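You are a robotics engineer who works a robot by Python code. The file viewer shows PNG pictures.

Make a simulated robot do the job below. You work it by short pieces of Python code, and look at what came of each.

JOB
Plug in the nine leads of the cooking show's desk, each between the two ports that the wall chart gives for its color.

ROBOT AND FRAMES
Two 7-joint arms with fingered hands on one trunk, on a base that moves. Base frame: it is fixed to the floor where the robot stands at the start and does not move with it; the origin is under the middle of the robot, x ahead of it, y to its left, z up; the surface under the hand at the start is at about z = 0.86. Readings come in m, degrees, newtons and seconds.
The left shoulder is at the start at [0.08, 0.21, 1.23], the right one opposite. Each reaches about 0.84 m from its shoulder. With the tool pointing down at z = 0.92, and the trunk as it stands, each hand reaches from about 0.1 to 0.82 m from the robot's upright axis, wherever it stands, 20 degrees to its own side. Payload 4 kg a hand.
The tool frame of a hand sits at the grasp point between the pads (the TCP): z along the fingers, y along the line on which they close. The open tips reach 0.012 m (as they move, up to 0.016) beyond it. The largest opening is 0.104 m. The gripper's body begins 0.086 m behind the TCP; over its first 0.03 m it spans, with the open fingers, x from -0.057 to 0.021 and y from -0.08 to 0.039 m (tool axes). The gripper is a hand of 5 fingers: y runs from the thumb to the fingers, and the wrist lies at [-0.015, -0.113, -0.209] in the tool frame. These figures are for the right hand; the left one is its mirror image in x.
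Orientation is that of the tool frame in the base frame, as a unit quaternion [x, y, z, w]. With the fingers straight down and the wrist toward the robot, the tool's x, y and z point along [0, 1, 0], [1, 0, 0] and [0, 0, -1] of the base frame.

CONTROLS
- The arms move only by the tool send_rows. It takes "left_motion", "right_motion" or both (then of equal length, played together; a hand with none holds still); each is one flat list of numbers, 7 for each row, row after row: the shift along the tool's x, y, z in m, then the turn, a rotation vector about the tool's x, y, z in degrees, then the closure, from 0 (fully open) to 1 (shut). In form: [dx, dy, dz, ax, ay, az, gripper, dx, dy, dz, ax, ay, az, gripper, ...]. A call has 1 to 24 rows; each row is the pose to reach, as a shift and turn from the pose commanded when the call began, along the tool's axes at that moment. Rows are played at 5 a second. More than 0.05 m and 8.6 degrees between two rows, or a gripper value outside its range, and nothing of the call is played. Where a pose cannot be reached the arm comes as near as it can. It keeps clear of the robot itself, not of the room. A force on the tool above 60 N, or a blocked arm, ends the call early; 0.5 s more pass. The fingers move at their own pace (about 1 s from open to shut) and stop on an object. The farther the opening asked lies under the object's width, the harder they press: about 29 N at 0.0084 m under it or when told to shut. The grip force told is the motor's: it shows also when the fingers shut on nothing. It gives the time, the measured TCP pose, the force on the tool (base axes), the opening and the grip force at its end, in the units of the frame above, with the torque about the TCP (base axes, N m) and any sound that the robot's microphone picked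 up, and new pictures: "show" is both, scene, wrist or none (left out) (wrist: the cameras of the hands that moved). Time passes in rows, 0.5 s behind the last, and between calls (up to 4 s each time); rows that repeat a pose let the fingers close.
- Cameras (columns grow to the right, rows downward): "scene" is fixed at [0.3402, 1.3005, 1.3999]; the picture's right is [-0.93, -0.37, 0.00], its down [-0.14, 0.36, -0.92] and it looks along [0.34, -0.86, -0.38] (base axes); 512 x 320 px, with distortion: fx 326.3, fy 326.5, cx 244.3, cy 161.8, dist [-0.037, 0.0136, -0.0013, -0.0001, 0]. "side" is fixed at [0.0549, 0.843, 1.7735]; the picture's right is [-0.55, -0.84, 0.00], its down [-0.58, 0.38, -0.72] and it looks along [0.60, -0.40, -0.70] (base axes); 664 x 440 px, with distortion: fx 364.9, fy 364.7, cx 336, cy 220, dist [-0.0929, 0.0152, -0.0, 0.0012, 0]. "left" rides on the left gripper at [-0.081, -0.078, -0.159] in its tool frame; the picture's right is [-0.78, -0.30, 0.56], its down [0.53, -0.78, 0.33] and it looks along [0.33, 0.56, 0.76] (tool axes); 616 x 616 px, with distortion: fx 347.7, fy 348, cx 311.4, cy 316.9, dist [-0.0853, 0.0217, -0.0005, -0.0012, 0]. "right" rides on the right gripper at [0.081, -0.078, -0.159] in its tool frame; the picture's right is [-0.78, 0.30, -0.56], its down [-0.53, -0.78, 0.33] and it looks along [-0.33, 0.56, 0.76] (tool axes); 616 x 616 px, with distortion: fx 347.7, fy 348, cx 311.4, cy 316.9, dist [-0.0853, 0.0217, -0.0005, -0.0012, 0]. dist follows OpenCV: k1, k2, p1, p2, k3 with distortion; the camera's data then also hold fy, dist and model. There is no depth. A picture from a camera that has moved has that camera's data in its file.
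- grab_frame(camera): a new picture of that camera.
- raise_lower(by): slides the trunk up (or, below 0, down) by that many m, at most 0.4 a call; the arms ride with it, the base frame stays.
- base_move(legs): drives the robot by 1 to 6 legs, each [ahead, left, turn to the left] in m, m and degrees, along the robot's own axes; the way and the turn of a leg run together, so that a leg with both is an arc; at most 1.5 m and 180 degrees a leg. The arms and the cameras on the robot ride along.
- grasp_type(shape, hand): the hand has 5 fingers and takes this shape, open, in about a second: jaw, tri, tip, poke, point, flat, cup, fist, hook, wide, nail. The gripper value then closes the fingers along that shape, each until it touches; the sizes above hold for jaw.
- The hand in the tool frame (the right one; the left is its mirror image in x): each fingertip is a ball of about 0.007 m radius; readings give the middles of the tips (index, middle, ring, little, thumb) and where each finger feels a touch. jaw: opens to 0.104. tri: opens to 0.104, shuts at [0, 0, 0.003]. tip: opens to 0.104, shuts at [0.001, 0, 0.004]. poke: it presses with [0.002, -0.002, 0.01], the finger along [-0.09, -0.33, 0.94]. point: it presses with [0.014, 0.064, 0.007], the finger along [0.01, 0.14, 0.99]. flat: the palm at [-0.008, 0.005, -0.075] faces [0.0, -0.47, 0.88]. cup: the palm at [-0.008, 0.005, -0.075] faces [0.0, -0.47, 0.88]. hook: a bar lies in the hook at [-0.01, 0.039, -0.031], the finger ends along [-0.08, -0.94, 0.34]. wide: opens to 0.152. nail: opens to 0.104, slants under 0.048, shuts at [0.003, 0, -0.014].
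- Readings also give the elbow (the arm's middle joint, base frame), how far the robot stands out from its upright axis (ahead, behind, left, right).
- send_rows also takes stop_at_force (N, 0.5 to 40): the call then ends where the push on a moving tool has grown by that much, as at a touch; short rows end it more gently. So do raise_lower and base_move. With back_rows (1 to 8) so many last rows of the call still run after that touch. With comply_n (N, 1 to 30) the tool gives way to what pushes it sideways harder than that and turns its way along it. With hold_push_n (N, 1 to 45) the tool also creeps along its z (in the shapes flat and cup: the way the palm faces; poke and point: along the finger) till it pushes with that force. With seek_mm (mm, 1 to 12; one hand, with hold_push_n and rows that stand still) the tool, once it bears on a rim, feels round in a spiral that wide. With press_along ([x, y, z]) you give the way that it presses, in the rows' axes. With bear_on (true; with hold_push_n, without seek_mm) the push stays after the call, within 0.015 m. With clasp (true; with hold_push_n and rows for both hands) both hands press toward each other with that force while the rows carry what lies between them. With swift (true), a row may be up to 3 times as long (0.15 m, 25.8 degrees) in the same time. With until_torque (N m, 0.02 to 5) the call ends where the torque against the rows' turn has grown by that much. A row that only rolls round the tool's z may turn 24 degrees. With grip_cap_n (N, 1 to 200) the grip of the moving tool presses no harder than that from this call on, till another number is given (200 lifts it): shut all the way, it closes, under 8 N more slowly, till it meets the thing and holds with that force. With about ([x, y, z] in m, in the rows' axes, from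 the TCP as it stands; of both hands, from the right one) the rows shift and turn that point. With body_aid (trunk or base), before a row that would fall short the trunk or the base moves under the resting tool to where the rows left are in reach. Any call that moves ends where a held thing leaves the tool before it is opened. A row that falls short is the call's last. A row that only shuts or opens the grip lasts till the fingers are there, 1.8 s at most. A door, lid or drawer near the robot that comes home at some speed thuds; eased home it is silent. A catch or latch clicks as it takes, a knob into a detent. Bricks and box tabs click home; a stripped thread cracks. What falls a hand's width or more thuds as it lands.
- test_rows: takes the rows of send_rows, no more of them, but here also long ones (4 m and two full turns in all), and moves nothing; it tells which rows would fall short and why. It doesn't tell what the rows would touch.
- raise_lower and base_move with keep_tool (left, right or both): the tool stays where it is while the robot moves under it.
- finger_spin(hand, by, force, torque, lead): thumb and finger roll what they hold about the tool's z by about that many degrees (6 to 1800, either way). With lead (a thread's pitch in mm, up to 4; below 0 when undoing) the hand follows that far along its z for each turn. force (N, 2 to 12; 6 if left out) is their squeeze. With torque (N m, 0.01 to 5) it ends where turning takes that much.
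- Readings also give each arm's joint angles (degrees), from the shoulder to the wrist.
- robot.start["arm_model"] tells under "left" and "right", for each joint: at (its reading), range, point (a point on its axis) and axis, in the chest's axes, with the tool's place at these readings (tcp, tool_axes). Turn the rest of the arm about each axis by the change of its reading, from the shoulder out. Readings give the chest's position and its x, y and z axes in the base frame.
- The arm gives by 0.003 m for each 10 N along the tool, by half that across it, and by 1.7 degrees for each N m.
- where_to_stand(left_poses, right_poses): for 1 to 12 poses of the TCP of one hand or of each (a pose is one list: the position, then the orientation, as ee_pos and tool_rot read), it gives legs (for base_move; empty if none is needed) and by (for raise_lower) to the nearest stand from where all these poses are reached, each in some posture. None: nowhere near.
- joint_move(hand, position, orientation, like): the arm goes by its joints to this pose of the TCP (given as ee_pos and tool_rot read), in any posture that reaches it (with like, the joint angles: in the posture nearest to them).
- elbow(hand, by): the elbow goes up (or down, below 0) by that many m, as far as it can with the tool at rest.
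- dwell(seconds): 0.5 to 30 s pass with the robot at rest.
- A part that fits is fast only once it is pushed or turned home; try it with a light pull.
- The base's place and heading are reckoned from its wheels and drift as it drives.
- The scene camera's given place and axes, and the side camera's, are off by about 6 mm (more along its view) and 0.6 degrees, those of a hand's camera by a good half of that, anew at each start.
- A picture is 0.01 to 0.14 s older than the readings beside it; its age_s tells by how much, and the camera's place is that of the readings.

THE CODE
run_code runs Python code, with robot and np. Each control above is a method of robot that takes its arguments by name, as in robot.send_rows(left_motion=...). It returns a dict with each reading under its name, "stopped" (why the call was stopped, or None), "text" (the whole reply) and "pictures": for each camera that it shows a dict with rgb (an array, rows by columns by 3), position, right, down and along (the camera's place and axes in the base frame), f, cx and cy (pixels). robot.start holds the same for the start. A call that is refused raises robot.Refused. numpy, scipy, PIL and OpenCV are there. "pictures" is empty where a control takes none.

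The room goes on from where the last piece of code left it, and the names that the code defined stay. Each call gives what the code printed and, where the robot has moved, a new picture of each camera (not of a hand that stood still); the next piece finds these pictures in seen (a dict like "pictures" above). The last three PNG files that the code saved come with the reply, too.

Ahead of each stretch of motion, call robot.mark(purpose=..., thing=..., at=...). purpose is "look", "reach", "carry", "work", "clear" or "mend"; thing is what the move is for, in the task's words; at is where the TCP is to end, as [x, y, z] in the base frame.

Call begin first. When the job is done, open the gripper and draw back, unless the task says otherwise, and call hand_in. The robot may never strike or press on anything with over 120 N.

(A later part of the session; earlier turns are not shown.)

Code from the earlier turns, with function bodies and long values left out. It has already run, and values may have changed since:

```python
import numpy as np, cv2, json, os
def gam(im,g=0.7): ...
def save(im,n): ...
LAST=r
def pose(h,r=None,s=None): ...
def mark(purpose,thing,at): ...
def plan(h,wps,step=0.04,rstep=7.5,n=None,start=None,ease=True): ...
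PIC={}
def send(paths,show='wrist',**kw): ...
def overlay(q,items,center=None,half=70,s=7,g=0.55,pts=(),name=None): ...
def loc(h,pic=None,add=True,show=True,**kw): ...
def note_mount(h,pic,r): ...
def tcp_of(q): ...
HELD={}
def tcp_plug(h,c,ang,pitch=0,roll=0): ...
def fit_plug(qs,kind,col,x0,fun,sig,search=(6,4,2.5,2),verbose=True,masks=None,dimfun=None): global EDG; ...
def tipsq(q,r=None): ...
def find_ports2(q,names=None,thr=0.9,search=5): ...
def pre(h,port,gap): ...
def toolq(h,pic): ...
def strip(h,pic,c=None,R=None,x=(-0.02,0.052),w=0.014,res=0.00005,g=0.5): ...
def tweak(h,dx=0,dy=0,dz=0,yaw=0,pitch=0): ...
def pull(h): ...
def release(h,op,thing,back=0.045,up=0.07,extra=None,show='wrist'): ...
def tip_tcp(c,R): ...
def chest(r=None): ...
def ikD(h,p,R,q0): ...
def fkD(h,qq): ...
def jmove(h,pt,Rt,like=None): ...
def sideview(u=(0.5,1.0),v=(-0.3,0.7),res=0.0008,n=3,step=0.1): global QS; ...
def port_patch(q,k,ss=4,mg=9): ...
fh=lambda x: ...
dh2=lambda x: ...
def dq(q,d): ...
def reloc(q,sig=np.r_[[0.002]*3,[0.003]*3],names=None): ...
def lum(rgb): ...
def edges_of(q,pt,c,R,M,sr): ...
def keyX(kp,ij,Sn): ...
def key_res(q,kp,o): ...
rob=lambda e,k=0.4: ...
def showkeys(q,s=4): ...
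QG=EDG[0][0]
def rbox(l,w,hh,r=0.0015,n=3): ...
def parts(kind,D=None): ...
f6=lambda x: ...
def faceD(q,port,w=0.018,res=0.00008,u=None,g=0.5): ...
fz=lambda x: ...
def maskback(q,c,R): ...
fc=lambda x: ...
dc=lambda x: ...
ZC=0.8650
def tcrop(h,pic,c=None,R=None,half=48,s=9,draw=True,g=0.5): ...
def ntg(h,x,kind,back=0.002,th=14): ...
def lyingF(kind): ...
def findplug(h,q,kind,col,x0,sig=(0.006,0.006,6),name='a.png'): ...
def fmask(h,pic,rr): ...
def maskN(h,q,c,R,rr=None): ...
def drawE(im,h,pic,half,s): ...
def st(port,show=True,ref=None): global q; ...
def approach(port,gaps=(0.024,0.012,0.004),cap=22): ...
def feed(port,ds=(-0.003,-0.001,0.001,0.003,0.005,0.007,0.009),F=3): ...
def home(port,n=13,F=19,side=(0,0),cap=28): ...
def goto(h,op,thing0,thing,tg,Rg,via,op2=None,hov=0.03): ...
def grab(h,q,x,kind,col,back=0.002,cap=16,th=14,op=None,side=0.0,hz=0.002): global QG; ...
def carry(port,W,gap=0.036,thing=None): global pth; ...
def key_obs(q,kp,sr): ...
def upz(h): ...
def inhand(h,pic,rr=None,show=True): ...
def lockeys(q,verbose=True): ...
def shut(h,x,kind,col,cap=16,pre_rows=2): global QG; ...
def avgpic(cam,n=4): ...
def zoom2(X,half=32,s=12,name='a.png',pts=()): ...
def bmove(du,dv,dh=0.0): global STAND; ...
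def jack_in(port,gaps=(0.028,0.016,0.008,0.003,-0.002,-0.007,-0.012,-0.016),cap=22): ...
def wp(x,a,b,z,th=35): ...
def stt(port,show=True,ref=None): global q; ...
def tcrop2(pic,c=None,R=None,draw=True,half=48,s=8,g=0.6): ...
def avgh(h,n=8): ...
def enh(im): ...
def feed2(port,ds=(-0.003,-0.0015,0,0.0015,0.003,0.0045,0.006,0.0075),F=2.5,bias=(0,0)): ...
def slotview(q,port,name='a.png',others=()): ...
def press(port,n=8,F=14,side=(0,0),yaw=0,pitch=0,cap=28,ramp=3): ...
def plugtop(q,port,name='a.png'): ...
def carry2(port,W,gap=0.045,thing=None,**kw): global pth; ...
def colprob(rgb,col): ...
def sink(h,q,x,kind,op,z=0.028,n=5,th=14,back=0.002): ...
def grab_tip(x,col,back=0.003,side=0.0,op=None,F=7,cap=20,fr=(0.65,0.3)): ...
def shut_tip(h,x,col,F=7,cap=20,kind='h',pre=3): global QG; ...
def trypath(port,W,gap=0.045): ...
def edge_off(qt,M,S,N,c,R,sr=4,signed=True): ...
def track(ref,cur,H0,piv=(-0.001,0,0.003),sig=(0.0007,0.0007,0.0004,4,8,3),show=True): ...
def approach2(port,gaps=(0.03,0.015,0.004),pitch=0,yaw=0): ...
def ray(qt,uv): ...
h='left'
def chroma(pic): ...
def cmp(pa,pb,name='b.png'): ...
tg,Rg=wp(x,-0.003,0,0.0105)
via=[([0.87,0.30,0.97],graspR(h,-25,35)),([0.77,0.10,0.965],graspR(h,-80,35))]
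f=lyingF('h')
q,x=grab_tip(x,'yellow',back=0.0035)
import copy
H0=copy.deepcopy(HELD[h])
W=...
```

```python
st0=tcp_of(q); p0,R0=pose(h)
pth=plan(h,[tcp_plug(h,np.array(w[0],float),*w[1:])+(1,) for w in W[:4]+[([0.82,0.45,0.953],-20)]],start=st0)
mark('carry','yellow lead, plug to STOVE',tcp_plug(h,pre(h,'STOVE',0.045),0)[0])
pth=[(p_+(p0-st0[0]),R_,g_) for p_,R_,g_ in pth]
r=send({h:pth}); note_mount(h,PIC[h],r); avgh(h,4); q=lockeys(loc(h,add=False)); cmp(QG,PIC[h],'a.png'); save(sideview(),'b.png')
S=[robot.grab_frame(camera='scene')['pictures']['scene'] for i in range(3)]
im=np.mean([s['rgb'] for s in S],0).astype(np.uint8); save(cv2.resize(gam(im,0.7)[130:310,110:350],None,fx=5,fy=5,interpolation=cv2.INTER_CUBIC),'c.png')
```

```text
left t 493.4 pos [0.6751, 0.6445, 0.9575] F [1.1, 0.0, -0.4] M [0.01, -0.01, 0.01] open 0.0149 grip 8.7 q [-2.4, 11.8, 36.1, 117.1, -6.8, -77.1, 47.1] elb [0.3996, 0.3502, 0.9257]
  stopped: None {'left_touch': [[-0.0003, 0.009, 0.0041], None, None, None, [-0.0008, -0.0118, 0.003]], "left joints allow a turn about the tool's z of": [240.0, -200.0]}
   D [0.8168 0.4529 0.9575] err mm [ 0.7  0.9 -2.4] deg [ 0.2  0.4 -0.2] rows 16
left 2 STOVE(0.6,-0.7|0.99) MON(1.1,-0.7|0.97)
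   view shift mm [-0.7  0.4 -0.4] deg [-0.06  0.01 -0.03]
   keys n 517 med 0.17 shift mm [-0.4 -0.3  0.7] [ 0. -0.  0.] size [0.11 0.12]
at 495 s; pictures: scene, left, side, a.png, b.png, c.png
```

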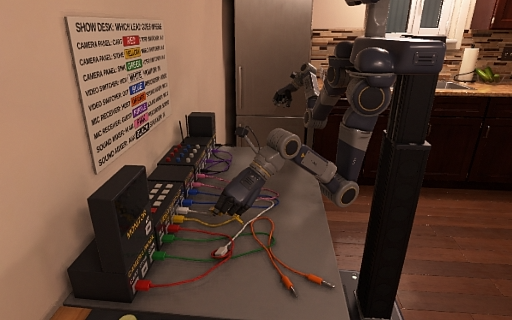

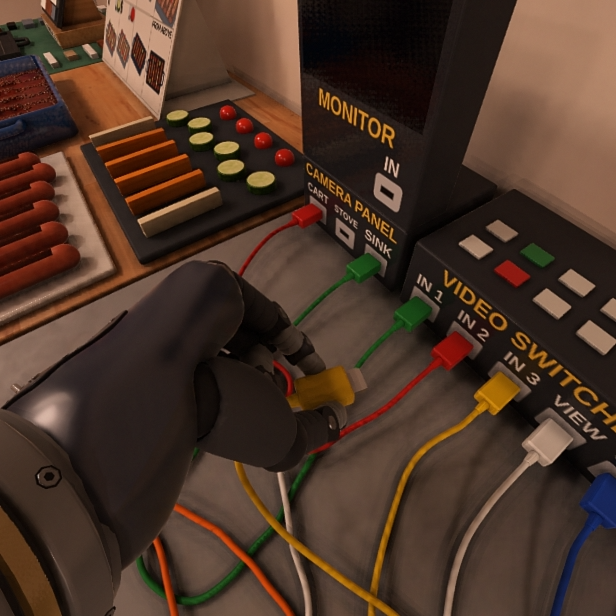

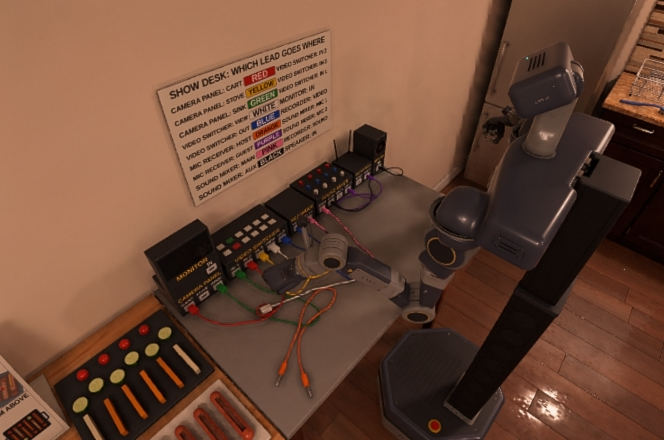

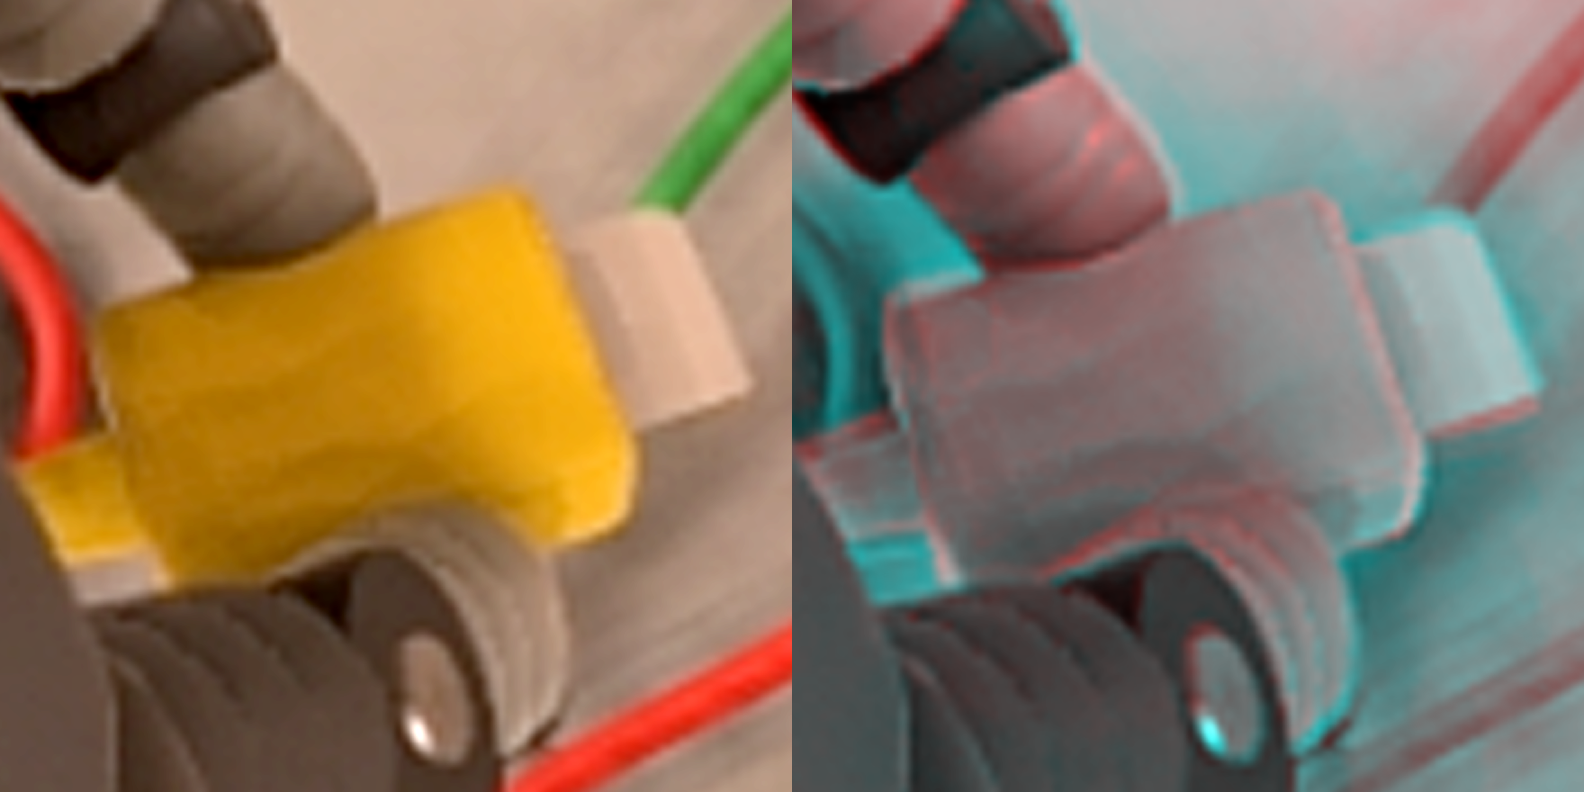

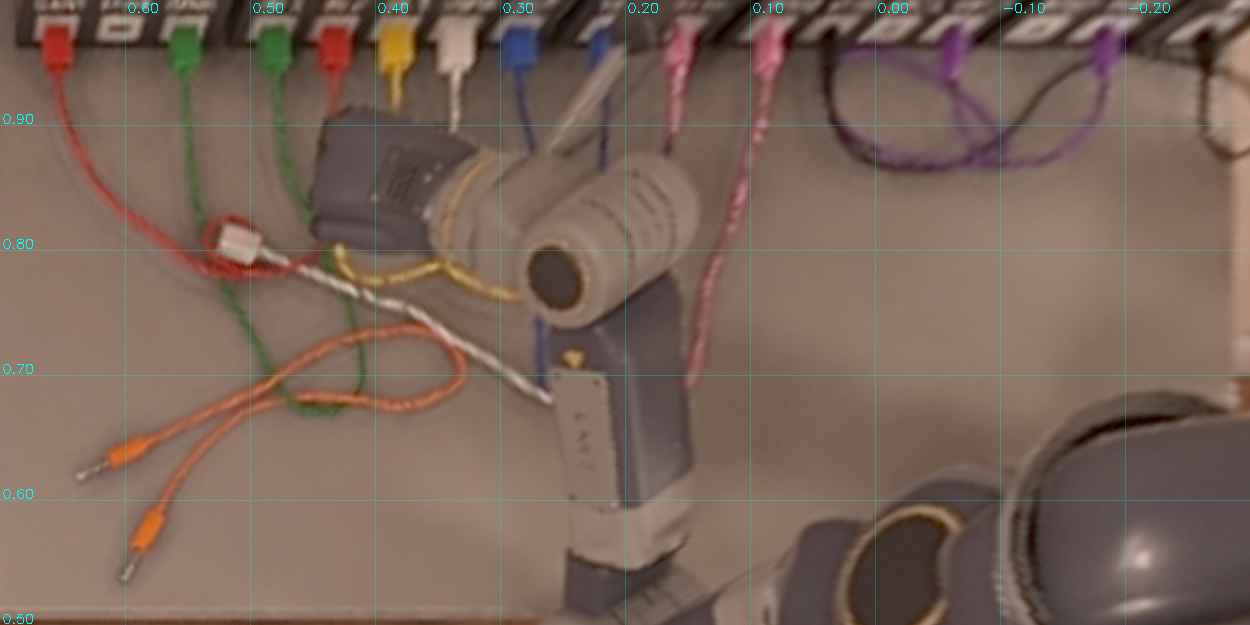

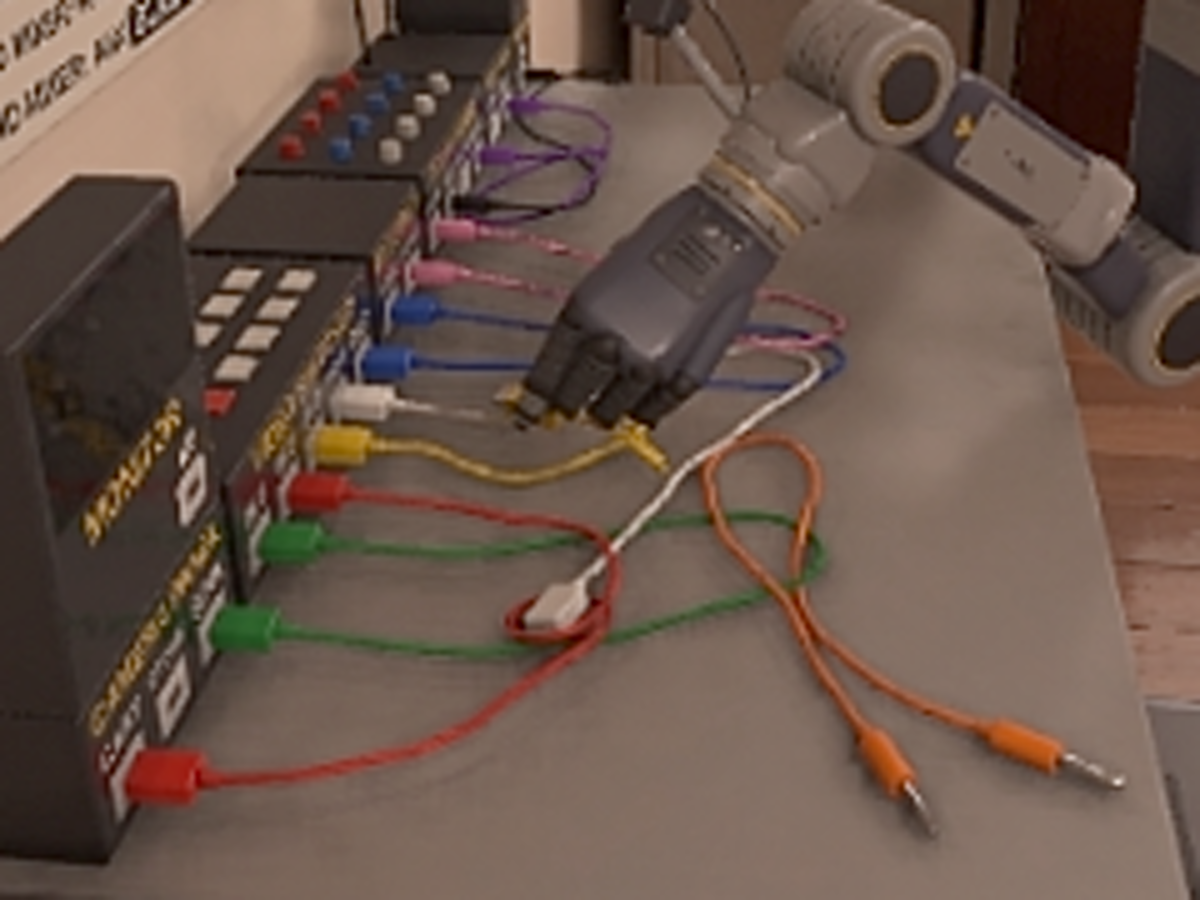

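```python
r=carry2('STOVE',[([0.855,0.54,0.945],-8),([0.876,0.605,0.912],0)])
cmp(QG,PIC[h],'a.png')
S=[robot.grab_frame(camera='scene')['pictures']['scene'] for i in range(3)]
def sceneview(name='c.png',n=3,box=(130,310,110,350),s=5):
    S=[robot.grab_frame(camera='scene')['pictures']['scene'] for i in range(n)]
    im=np.mean([s_['rgb'] for s_ in S],0).astype(np.uint8); save(cv2.resize(gam(im,0.7)[box[0]:box[1],box[2]:box[3]],None,fx=s,fy=s,interpolation=cv2.INTER_CUBIC),name)
sceneview()
```

```text
left t 496.7 pos [0.7066, 0.8141, 0.8893] F [-0.4, -0.2, -0.3] M [0.01, 0.0, 0.01] open 0.0126 grip 9.1 q [8.7, 33.1, 41.7, 78.3, -26.5, -54.2, 55.6] elb [0.4996, 0.4026, 0.9663]
  stopped: None {'left_touch': [[0.0001, 0.0106, 0.0036], None, None, None, [-0.0012, -0.0107, 0.0031]], "left joints allow a turn about the tool's z of": [190.0, -130.0]}
   D [0.8912 0.6085 0.8893] err mm [ 0.3 -0.1 -0.6] deg [-0.  -0.1 -0.2] rows 7
left 2 STOVE(3.3,1.5|0.98)
   view shift mm [-1.3  1.3 -0. ] deg [ 0.03 -0.05 -0.  ]
  depth,v,z [-44.6  -0.4  -1.9] ypr [-0.1 -0.  -0.2] F,M (array([-0.44, -0.09, -0.3 ]), array([ 0.01 , -0.003,  0.01 ])) heard None tips [-0.0002, 0.0143, 0.005] [-0.0007, -0.0159, 0.0029]
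at 497 s; pictures: scene, left, side, b.png, a.png, c.png
```

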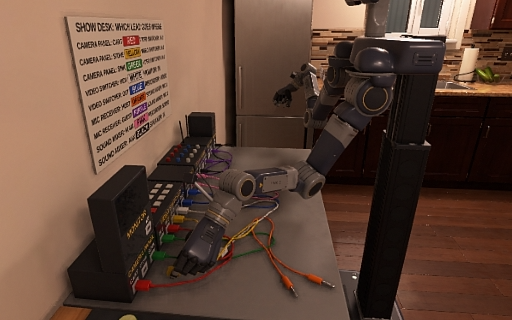

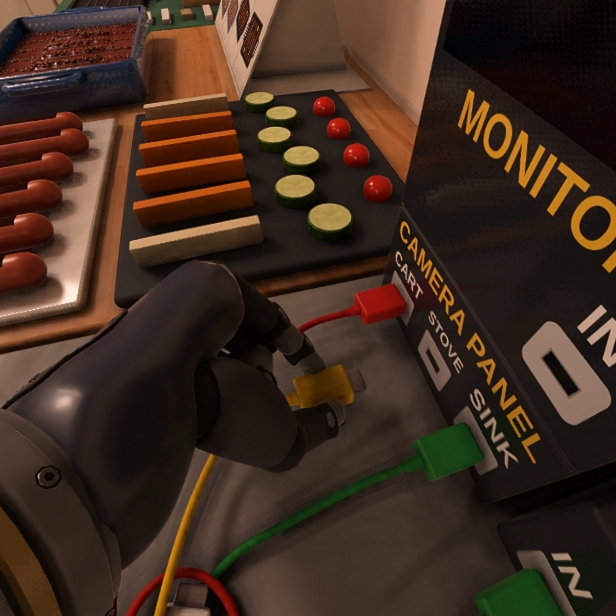

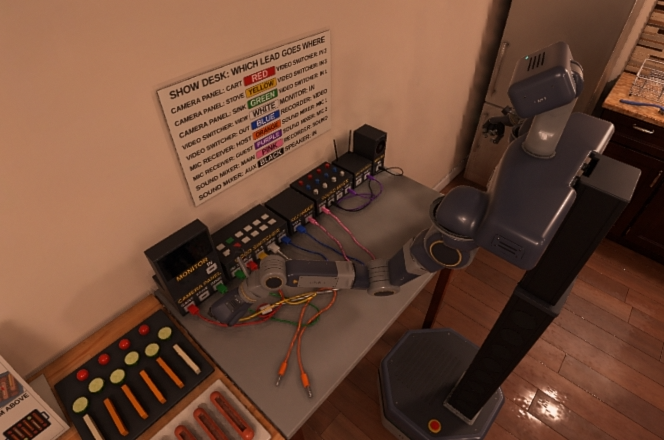

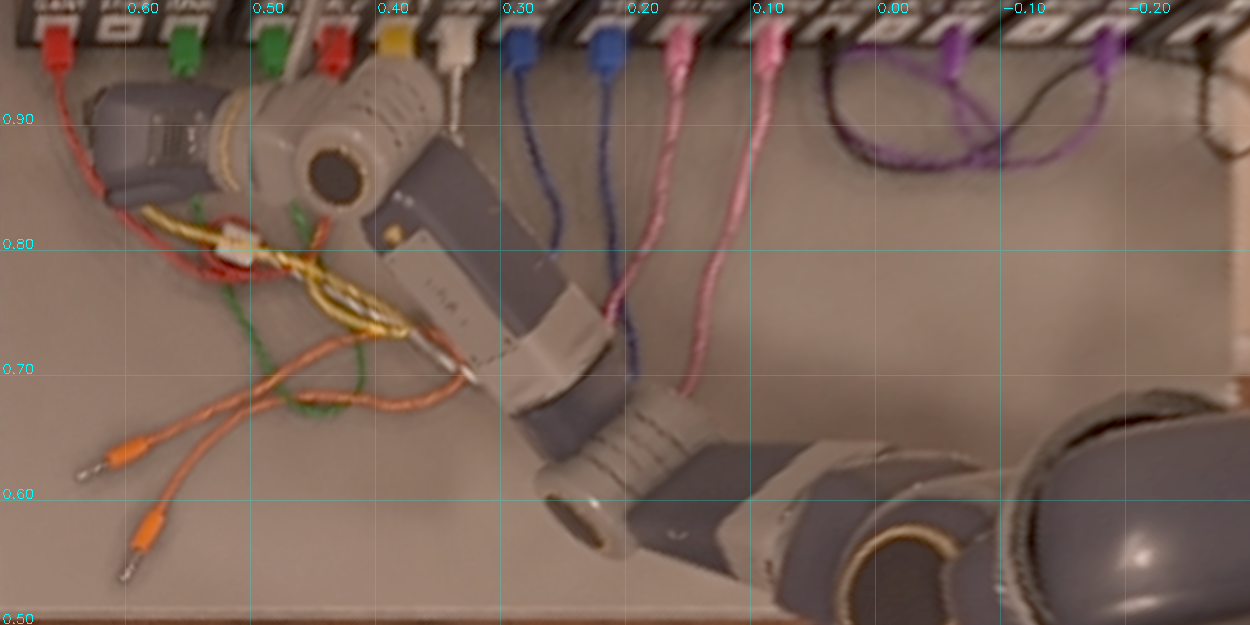

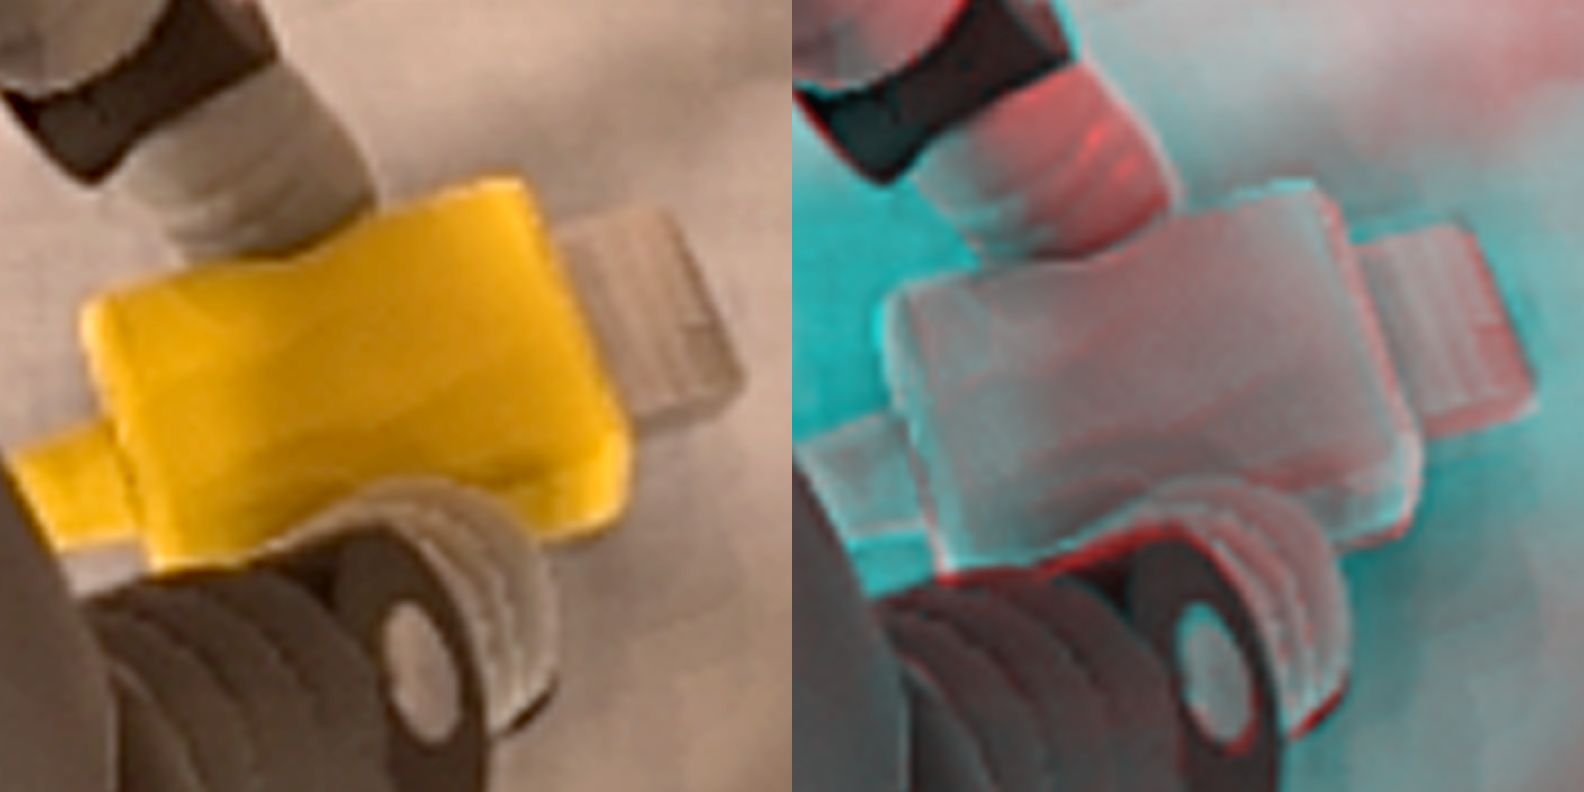

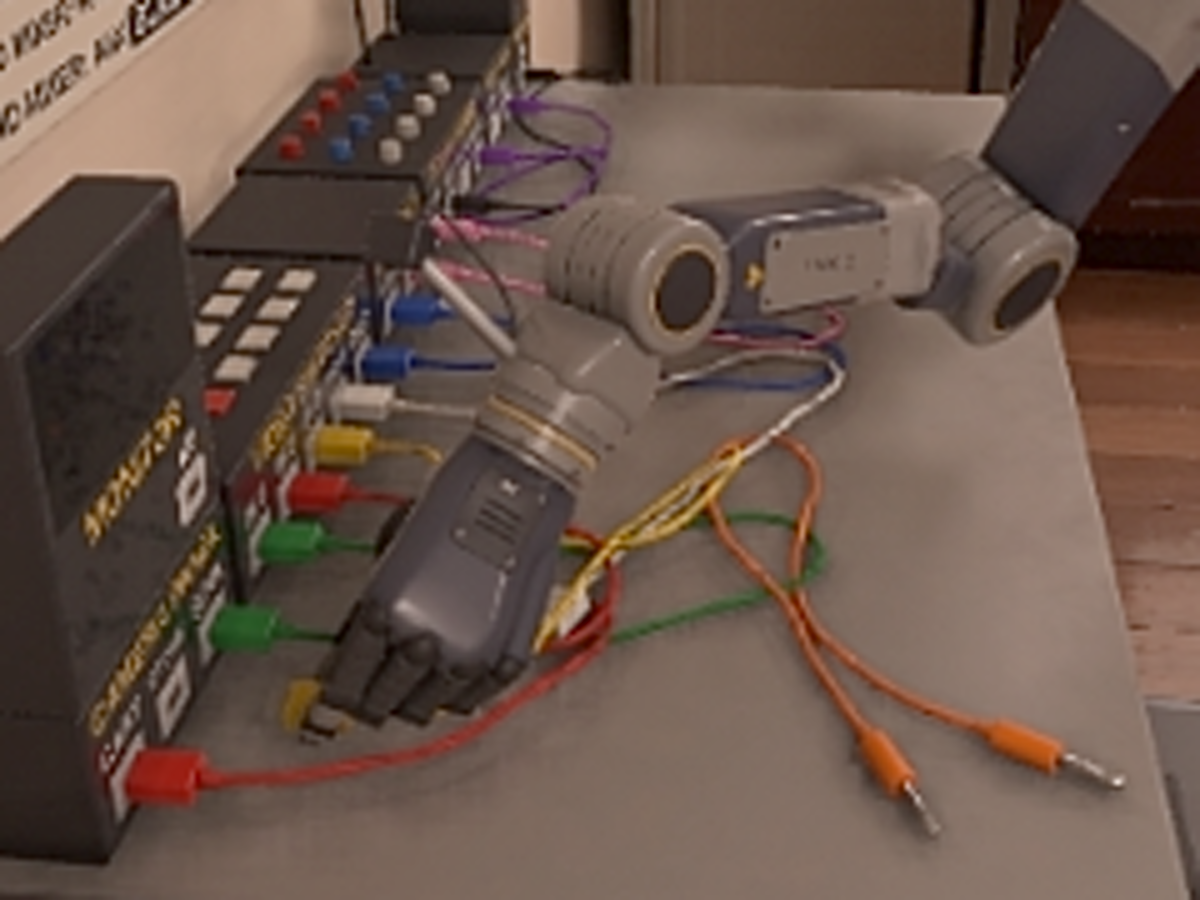

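```python
c,R=track(QG,PIC[h],H0)
save(np.hstack([tcrop2(QG,H0['c'],H0['R'],half=44,s=9),tcrop2(PIC[h],c,R,half=44,s=9)]),'a.png')
save(np.hstack([enh(tcrop2(QG,draw=False,half=44,s=9)),enh(tcrop2(PIC[h],draw=False,half=44,s=9))]),'b.png')
print(LAST['left_fingertips'],LAST['left_touch'],LAST['left_opening'])
```

```text
track d mm [-0.33  0.41 -0.01] ypr [ 2.1  3.1 -1.9] sd [0.12 0.21 0.34] [0.5 1.3 2.3] tip [-0.21  1.2   1.33] n 71
[[-0.0002, 0.0143, 0.005], [0.0081, -0.0023, -0.0587], [0.0252, -0.0056, -0.0658], [0.0373, -0.0057, -0.0705], [-0.0007, -0.0159, 0.0029]] [[0.0001, 0.0106, 0.0036], None, None, None, [-0.0012, -0.0107, 0.0031]] 0.0126
at 497 s; pictures: a.png, b.png
```

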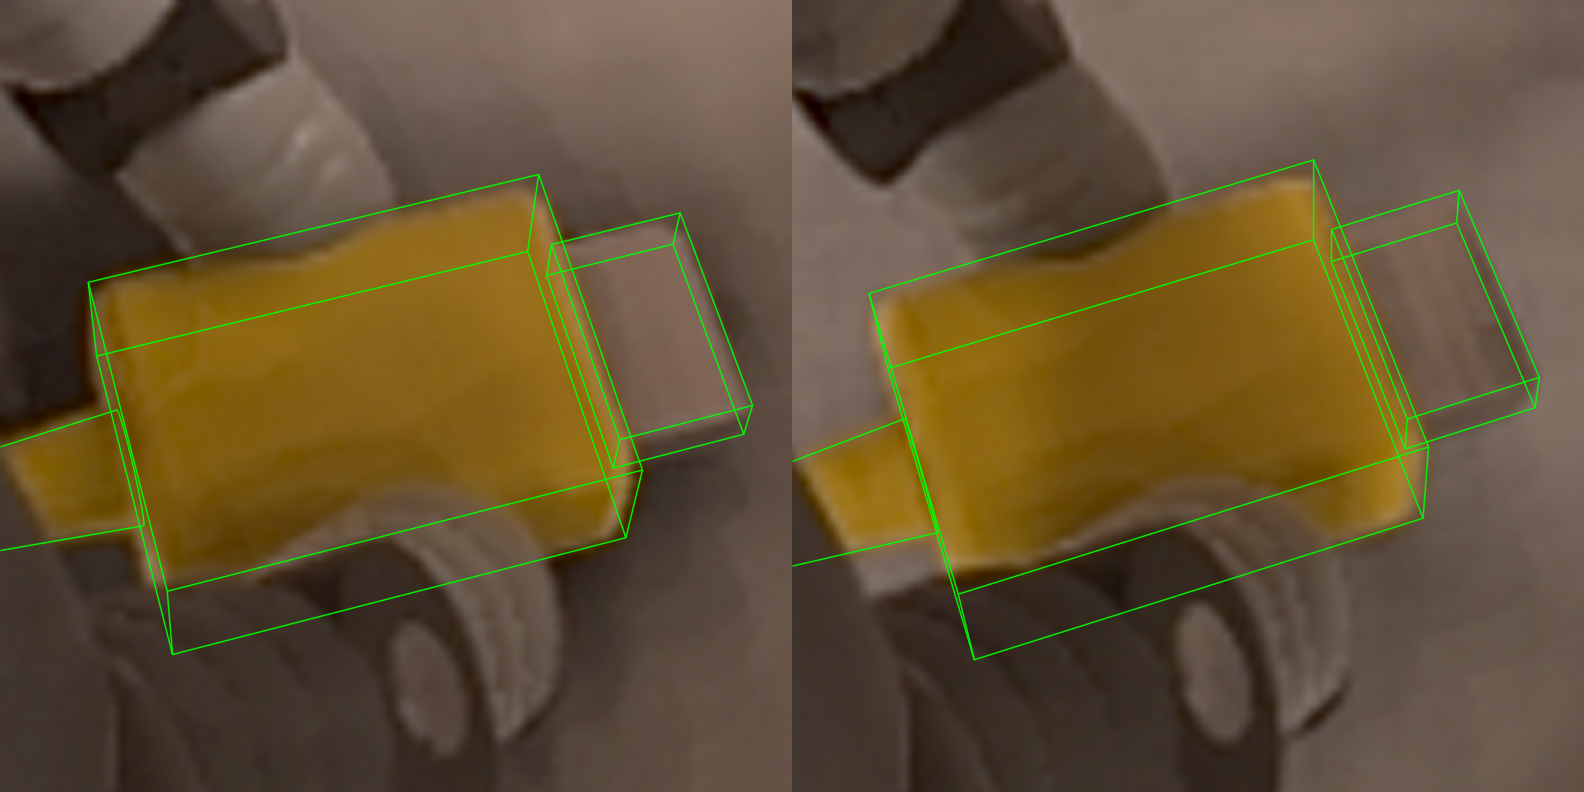

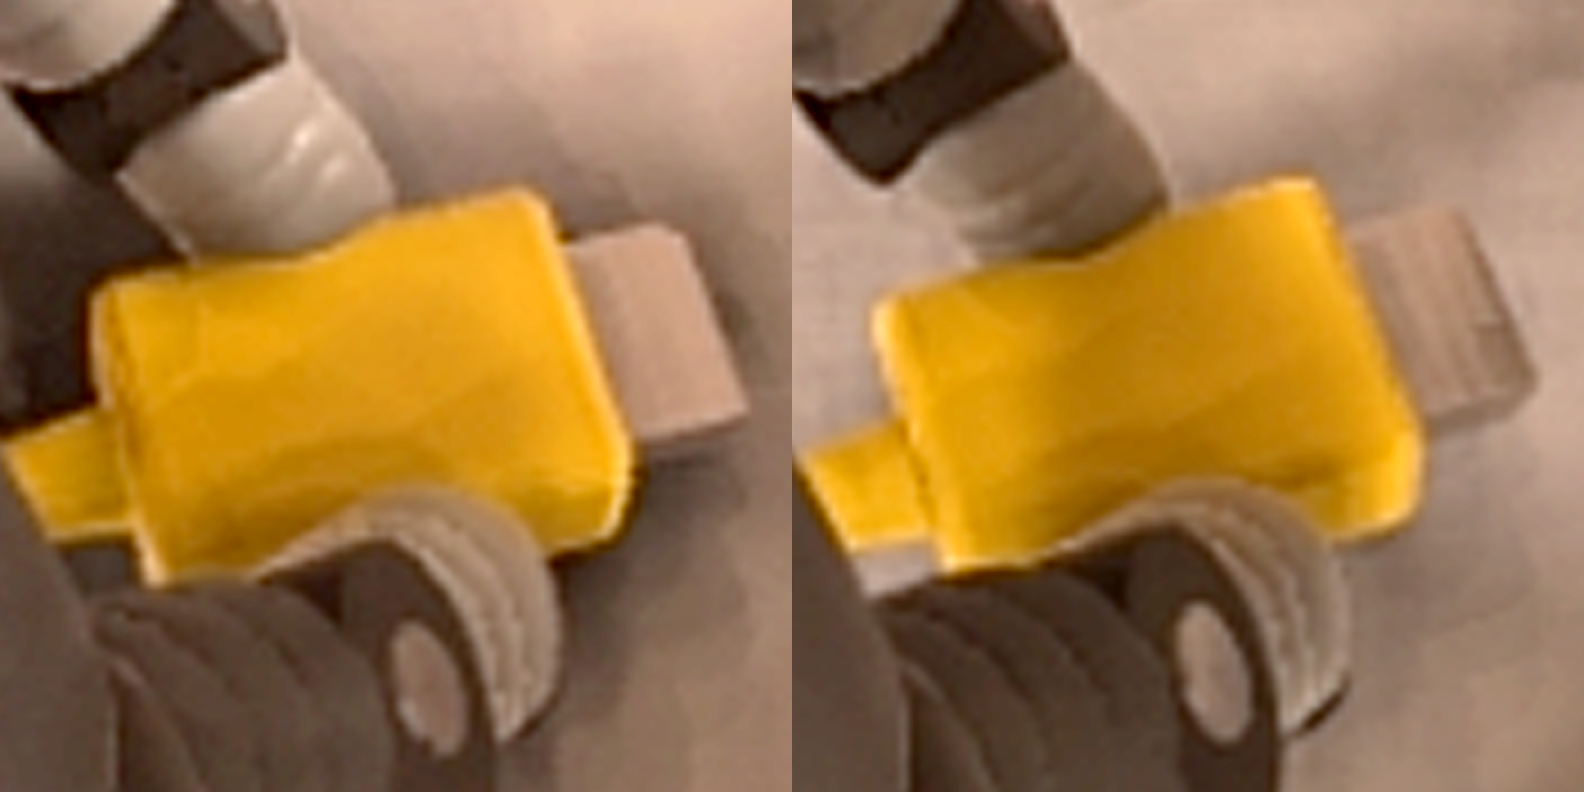

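```python
tweak(h,dx=-0.0003,dy=0.0004,dz=0.0,yaw=2.1,pitch=1.5)
P1=PIC[h]
c,R=approach2('STOVE')
cmp(P1,PIC[h],'b.png'); slotview(q,'STOVE','c.png')
```

```text
left t 497.7 pos [0.7479, 0.8237, 0.8917] F [-0.1, -0.2, 0.4] M [0.03, -0.02, 0.0] open 0.0148 grip 8.8 q [10.4, 39.8, 39.5, 68.9, -31.5, -52.4, 57.0] elb [0.5221, 0.4199, 0.9854]
  stopped: None {'left_touch': [[-0.0007, 0.0099, 0.0044], None, None, None, [-0.0016, -0.0109, 0.0022]], "left joints allow a turn about the tool's z of": [150.0, -90.0]}
   D [0.9336 0.6071 0.8917] F desk [-0.1 -0.2  0.4]
[[-0.0007, 0.0099, 0.0044], None, None, None, [-0.0016, -0.0109, 0.0022]]
left 2 STOVE(2.3,-0.8|0.96) MON(3.3,-1.9|0.95)
   view shift mm [-1.3 -0.3  0.2] deg [ 0.03 -0.05  0.02]
  depth,v,z [-4.6  0.3  1.1] ypr [ 0.2 -0.1  0.3] F,M (array([-0.15, -0.17,  0.4 ]), array([ 0.024, -0.027,  0.   ])) heard None tips [-0.0014, 0.0145, 0.004] [-0.0011, -0.0169, 0.0024]
track d mm [-0.32 -0.12 -0.14] ypr [ 2.1  3.8 -1.6] sd [0.11 0.21 0.35] [0.5 1.2 2.3] tip [-0.19  0.69  1.52] n 71
camera u 0.9122282253389309
at 498 s; pictures: scene, left, side, a.png, b.png, c.png
```

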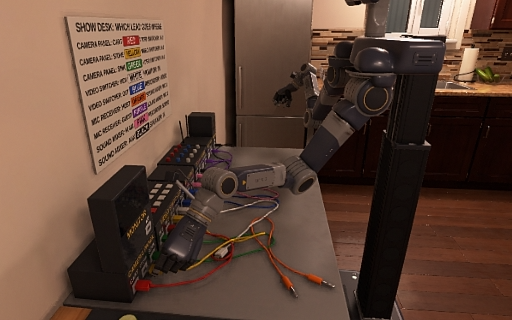

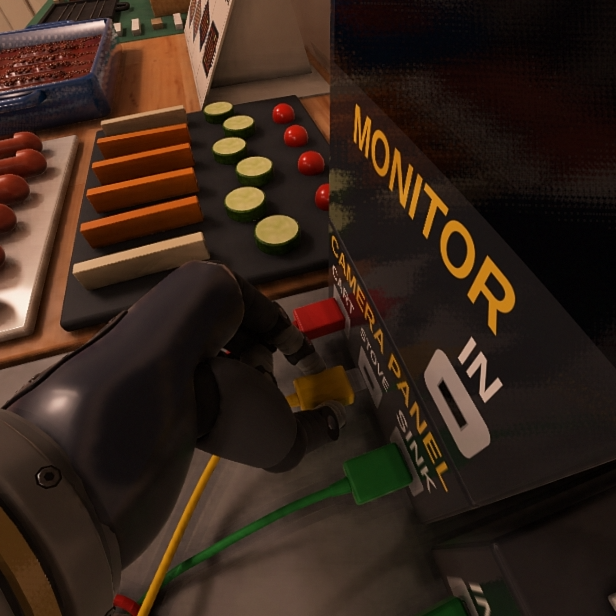

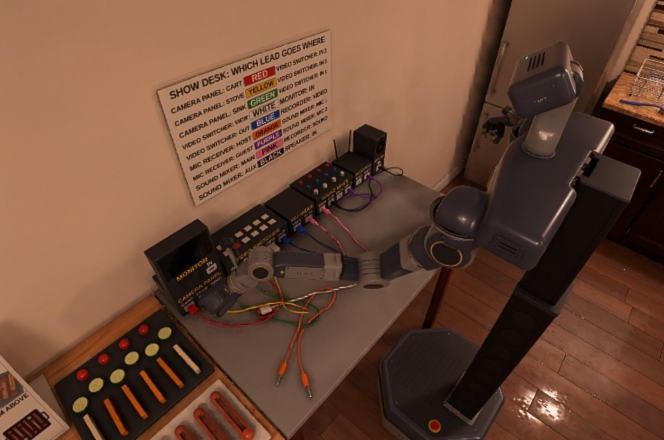

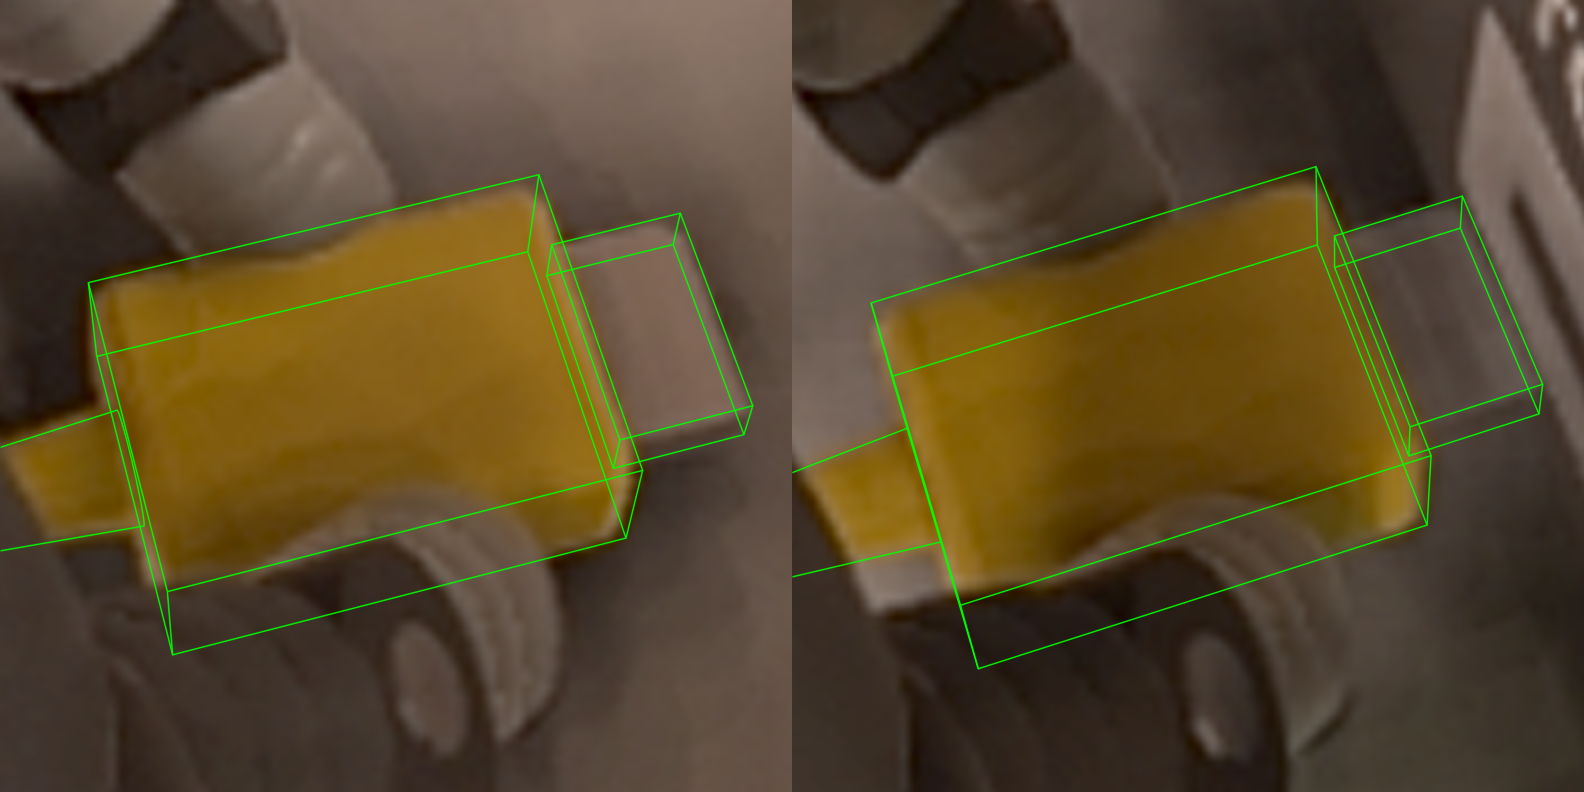

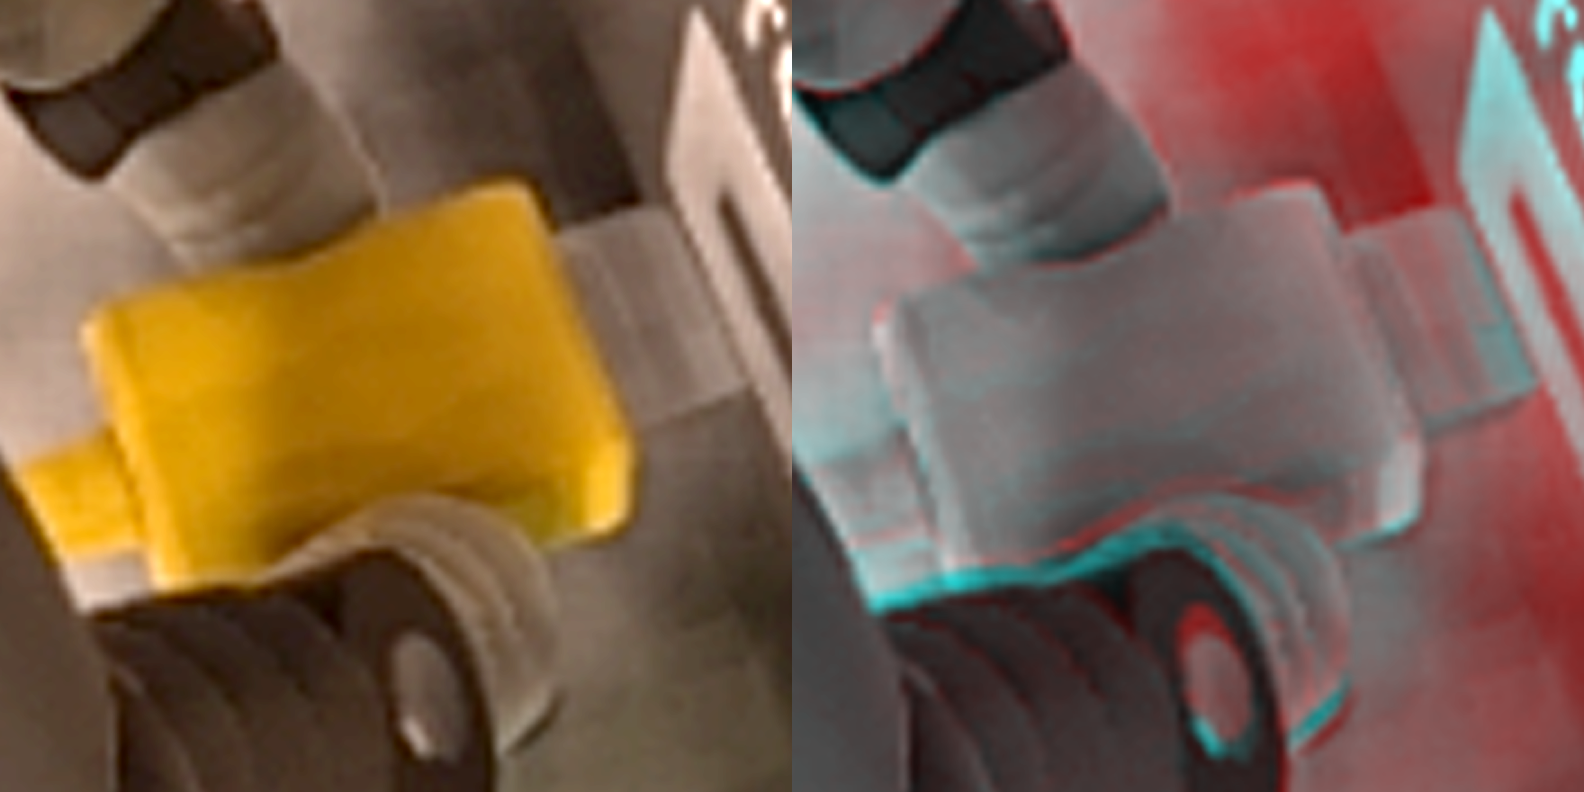

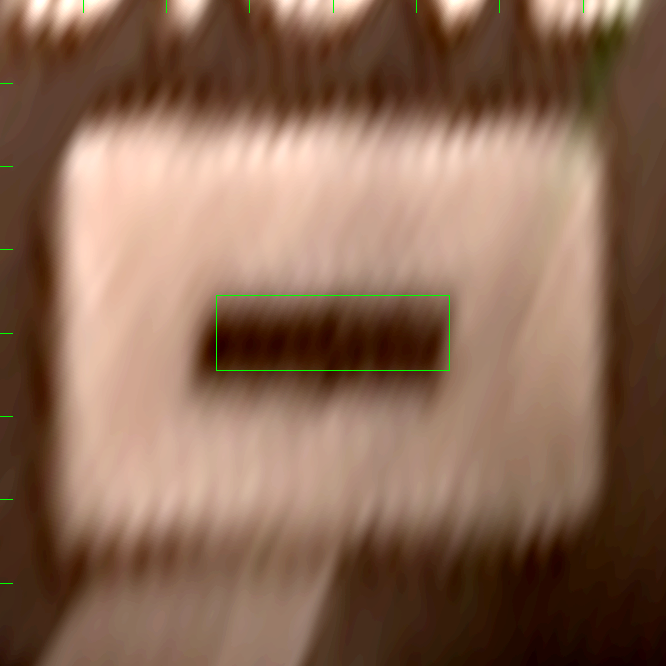

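```python
tweak(h,dy=-0.0004)
r=feed2('STOVE',bias=(0.0,0.0))
plugtop(q,'STOVE','b.png')
```

```text
tip error [-4.5  0.   1.2]
left t 504.3 pos [0.7519, 0.8259, 0.8907] F [-0.7, 0.7, -1.2] M [0.04, 0.01, 0.04] open 0.0141 grip 12.1 q [10.5, 40.5, 39.2, 67.5, -32.5, -51.8, 58.0] elb [0.5256, 0.4201, 0.9859]
  stopped: stopped in row 7 (left hand): the force on the tool changed by as much as was asked; the commanded pose now lies on the row's line, as far along as the tool got {'left_touch': [[0.0001, 0.01, 0.0033], None, None, None, [-0.0009, -0.0103, 0.0032]], "left joints allow a turn about the tool's z of": [140.0, -90.0], 'stopped in row 7 (left hand)': "the force on the tool changed by as much as was asked; the commanded pose now lies on the row's line, as far along as the tool got"}
   D [0.938  0.6081 0.8907] F desk [-0.5  0.9 -1.2]
left 2 MON(4.2,2.0|0.94)
   view shift mm [-0.9  1.  -0.1] deg [ 0.01 -0.02  0.  ]
  depth,v,z [ 2.1 -0.  -1. ] ypr [ 0.3 -0.1  0.2] F,M (array([-0.49,  0.86, -1.2 ]), array([ 0.041, -0.001,  0.04 ])) heard None tips [-0.0003, 0.015, 0.0043] [-0.0014, -0.0157, 0.0034]
at 504 s; pictures: scene, left, side, a.png, b.png
```

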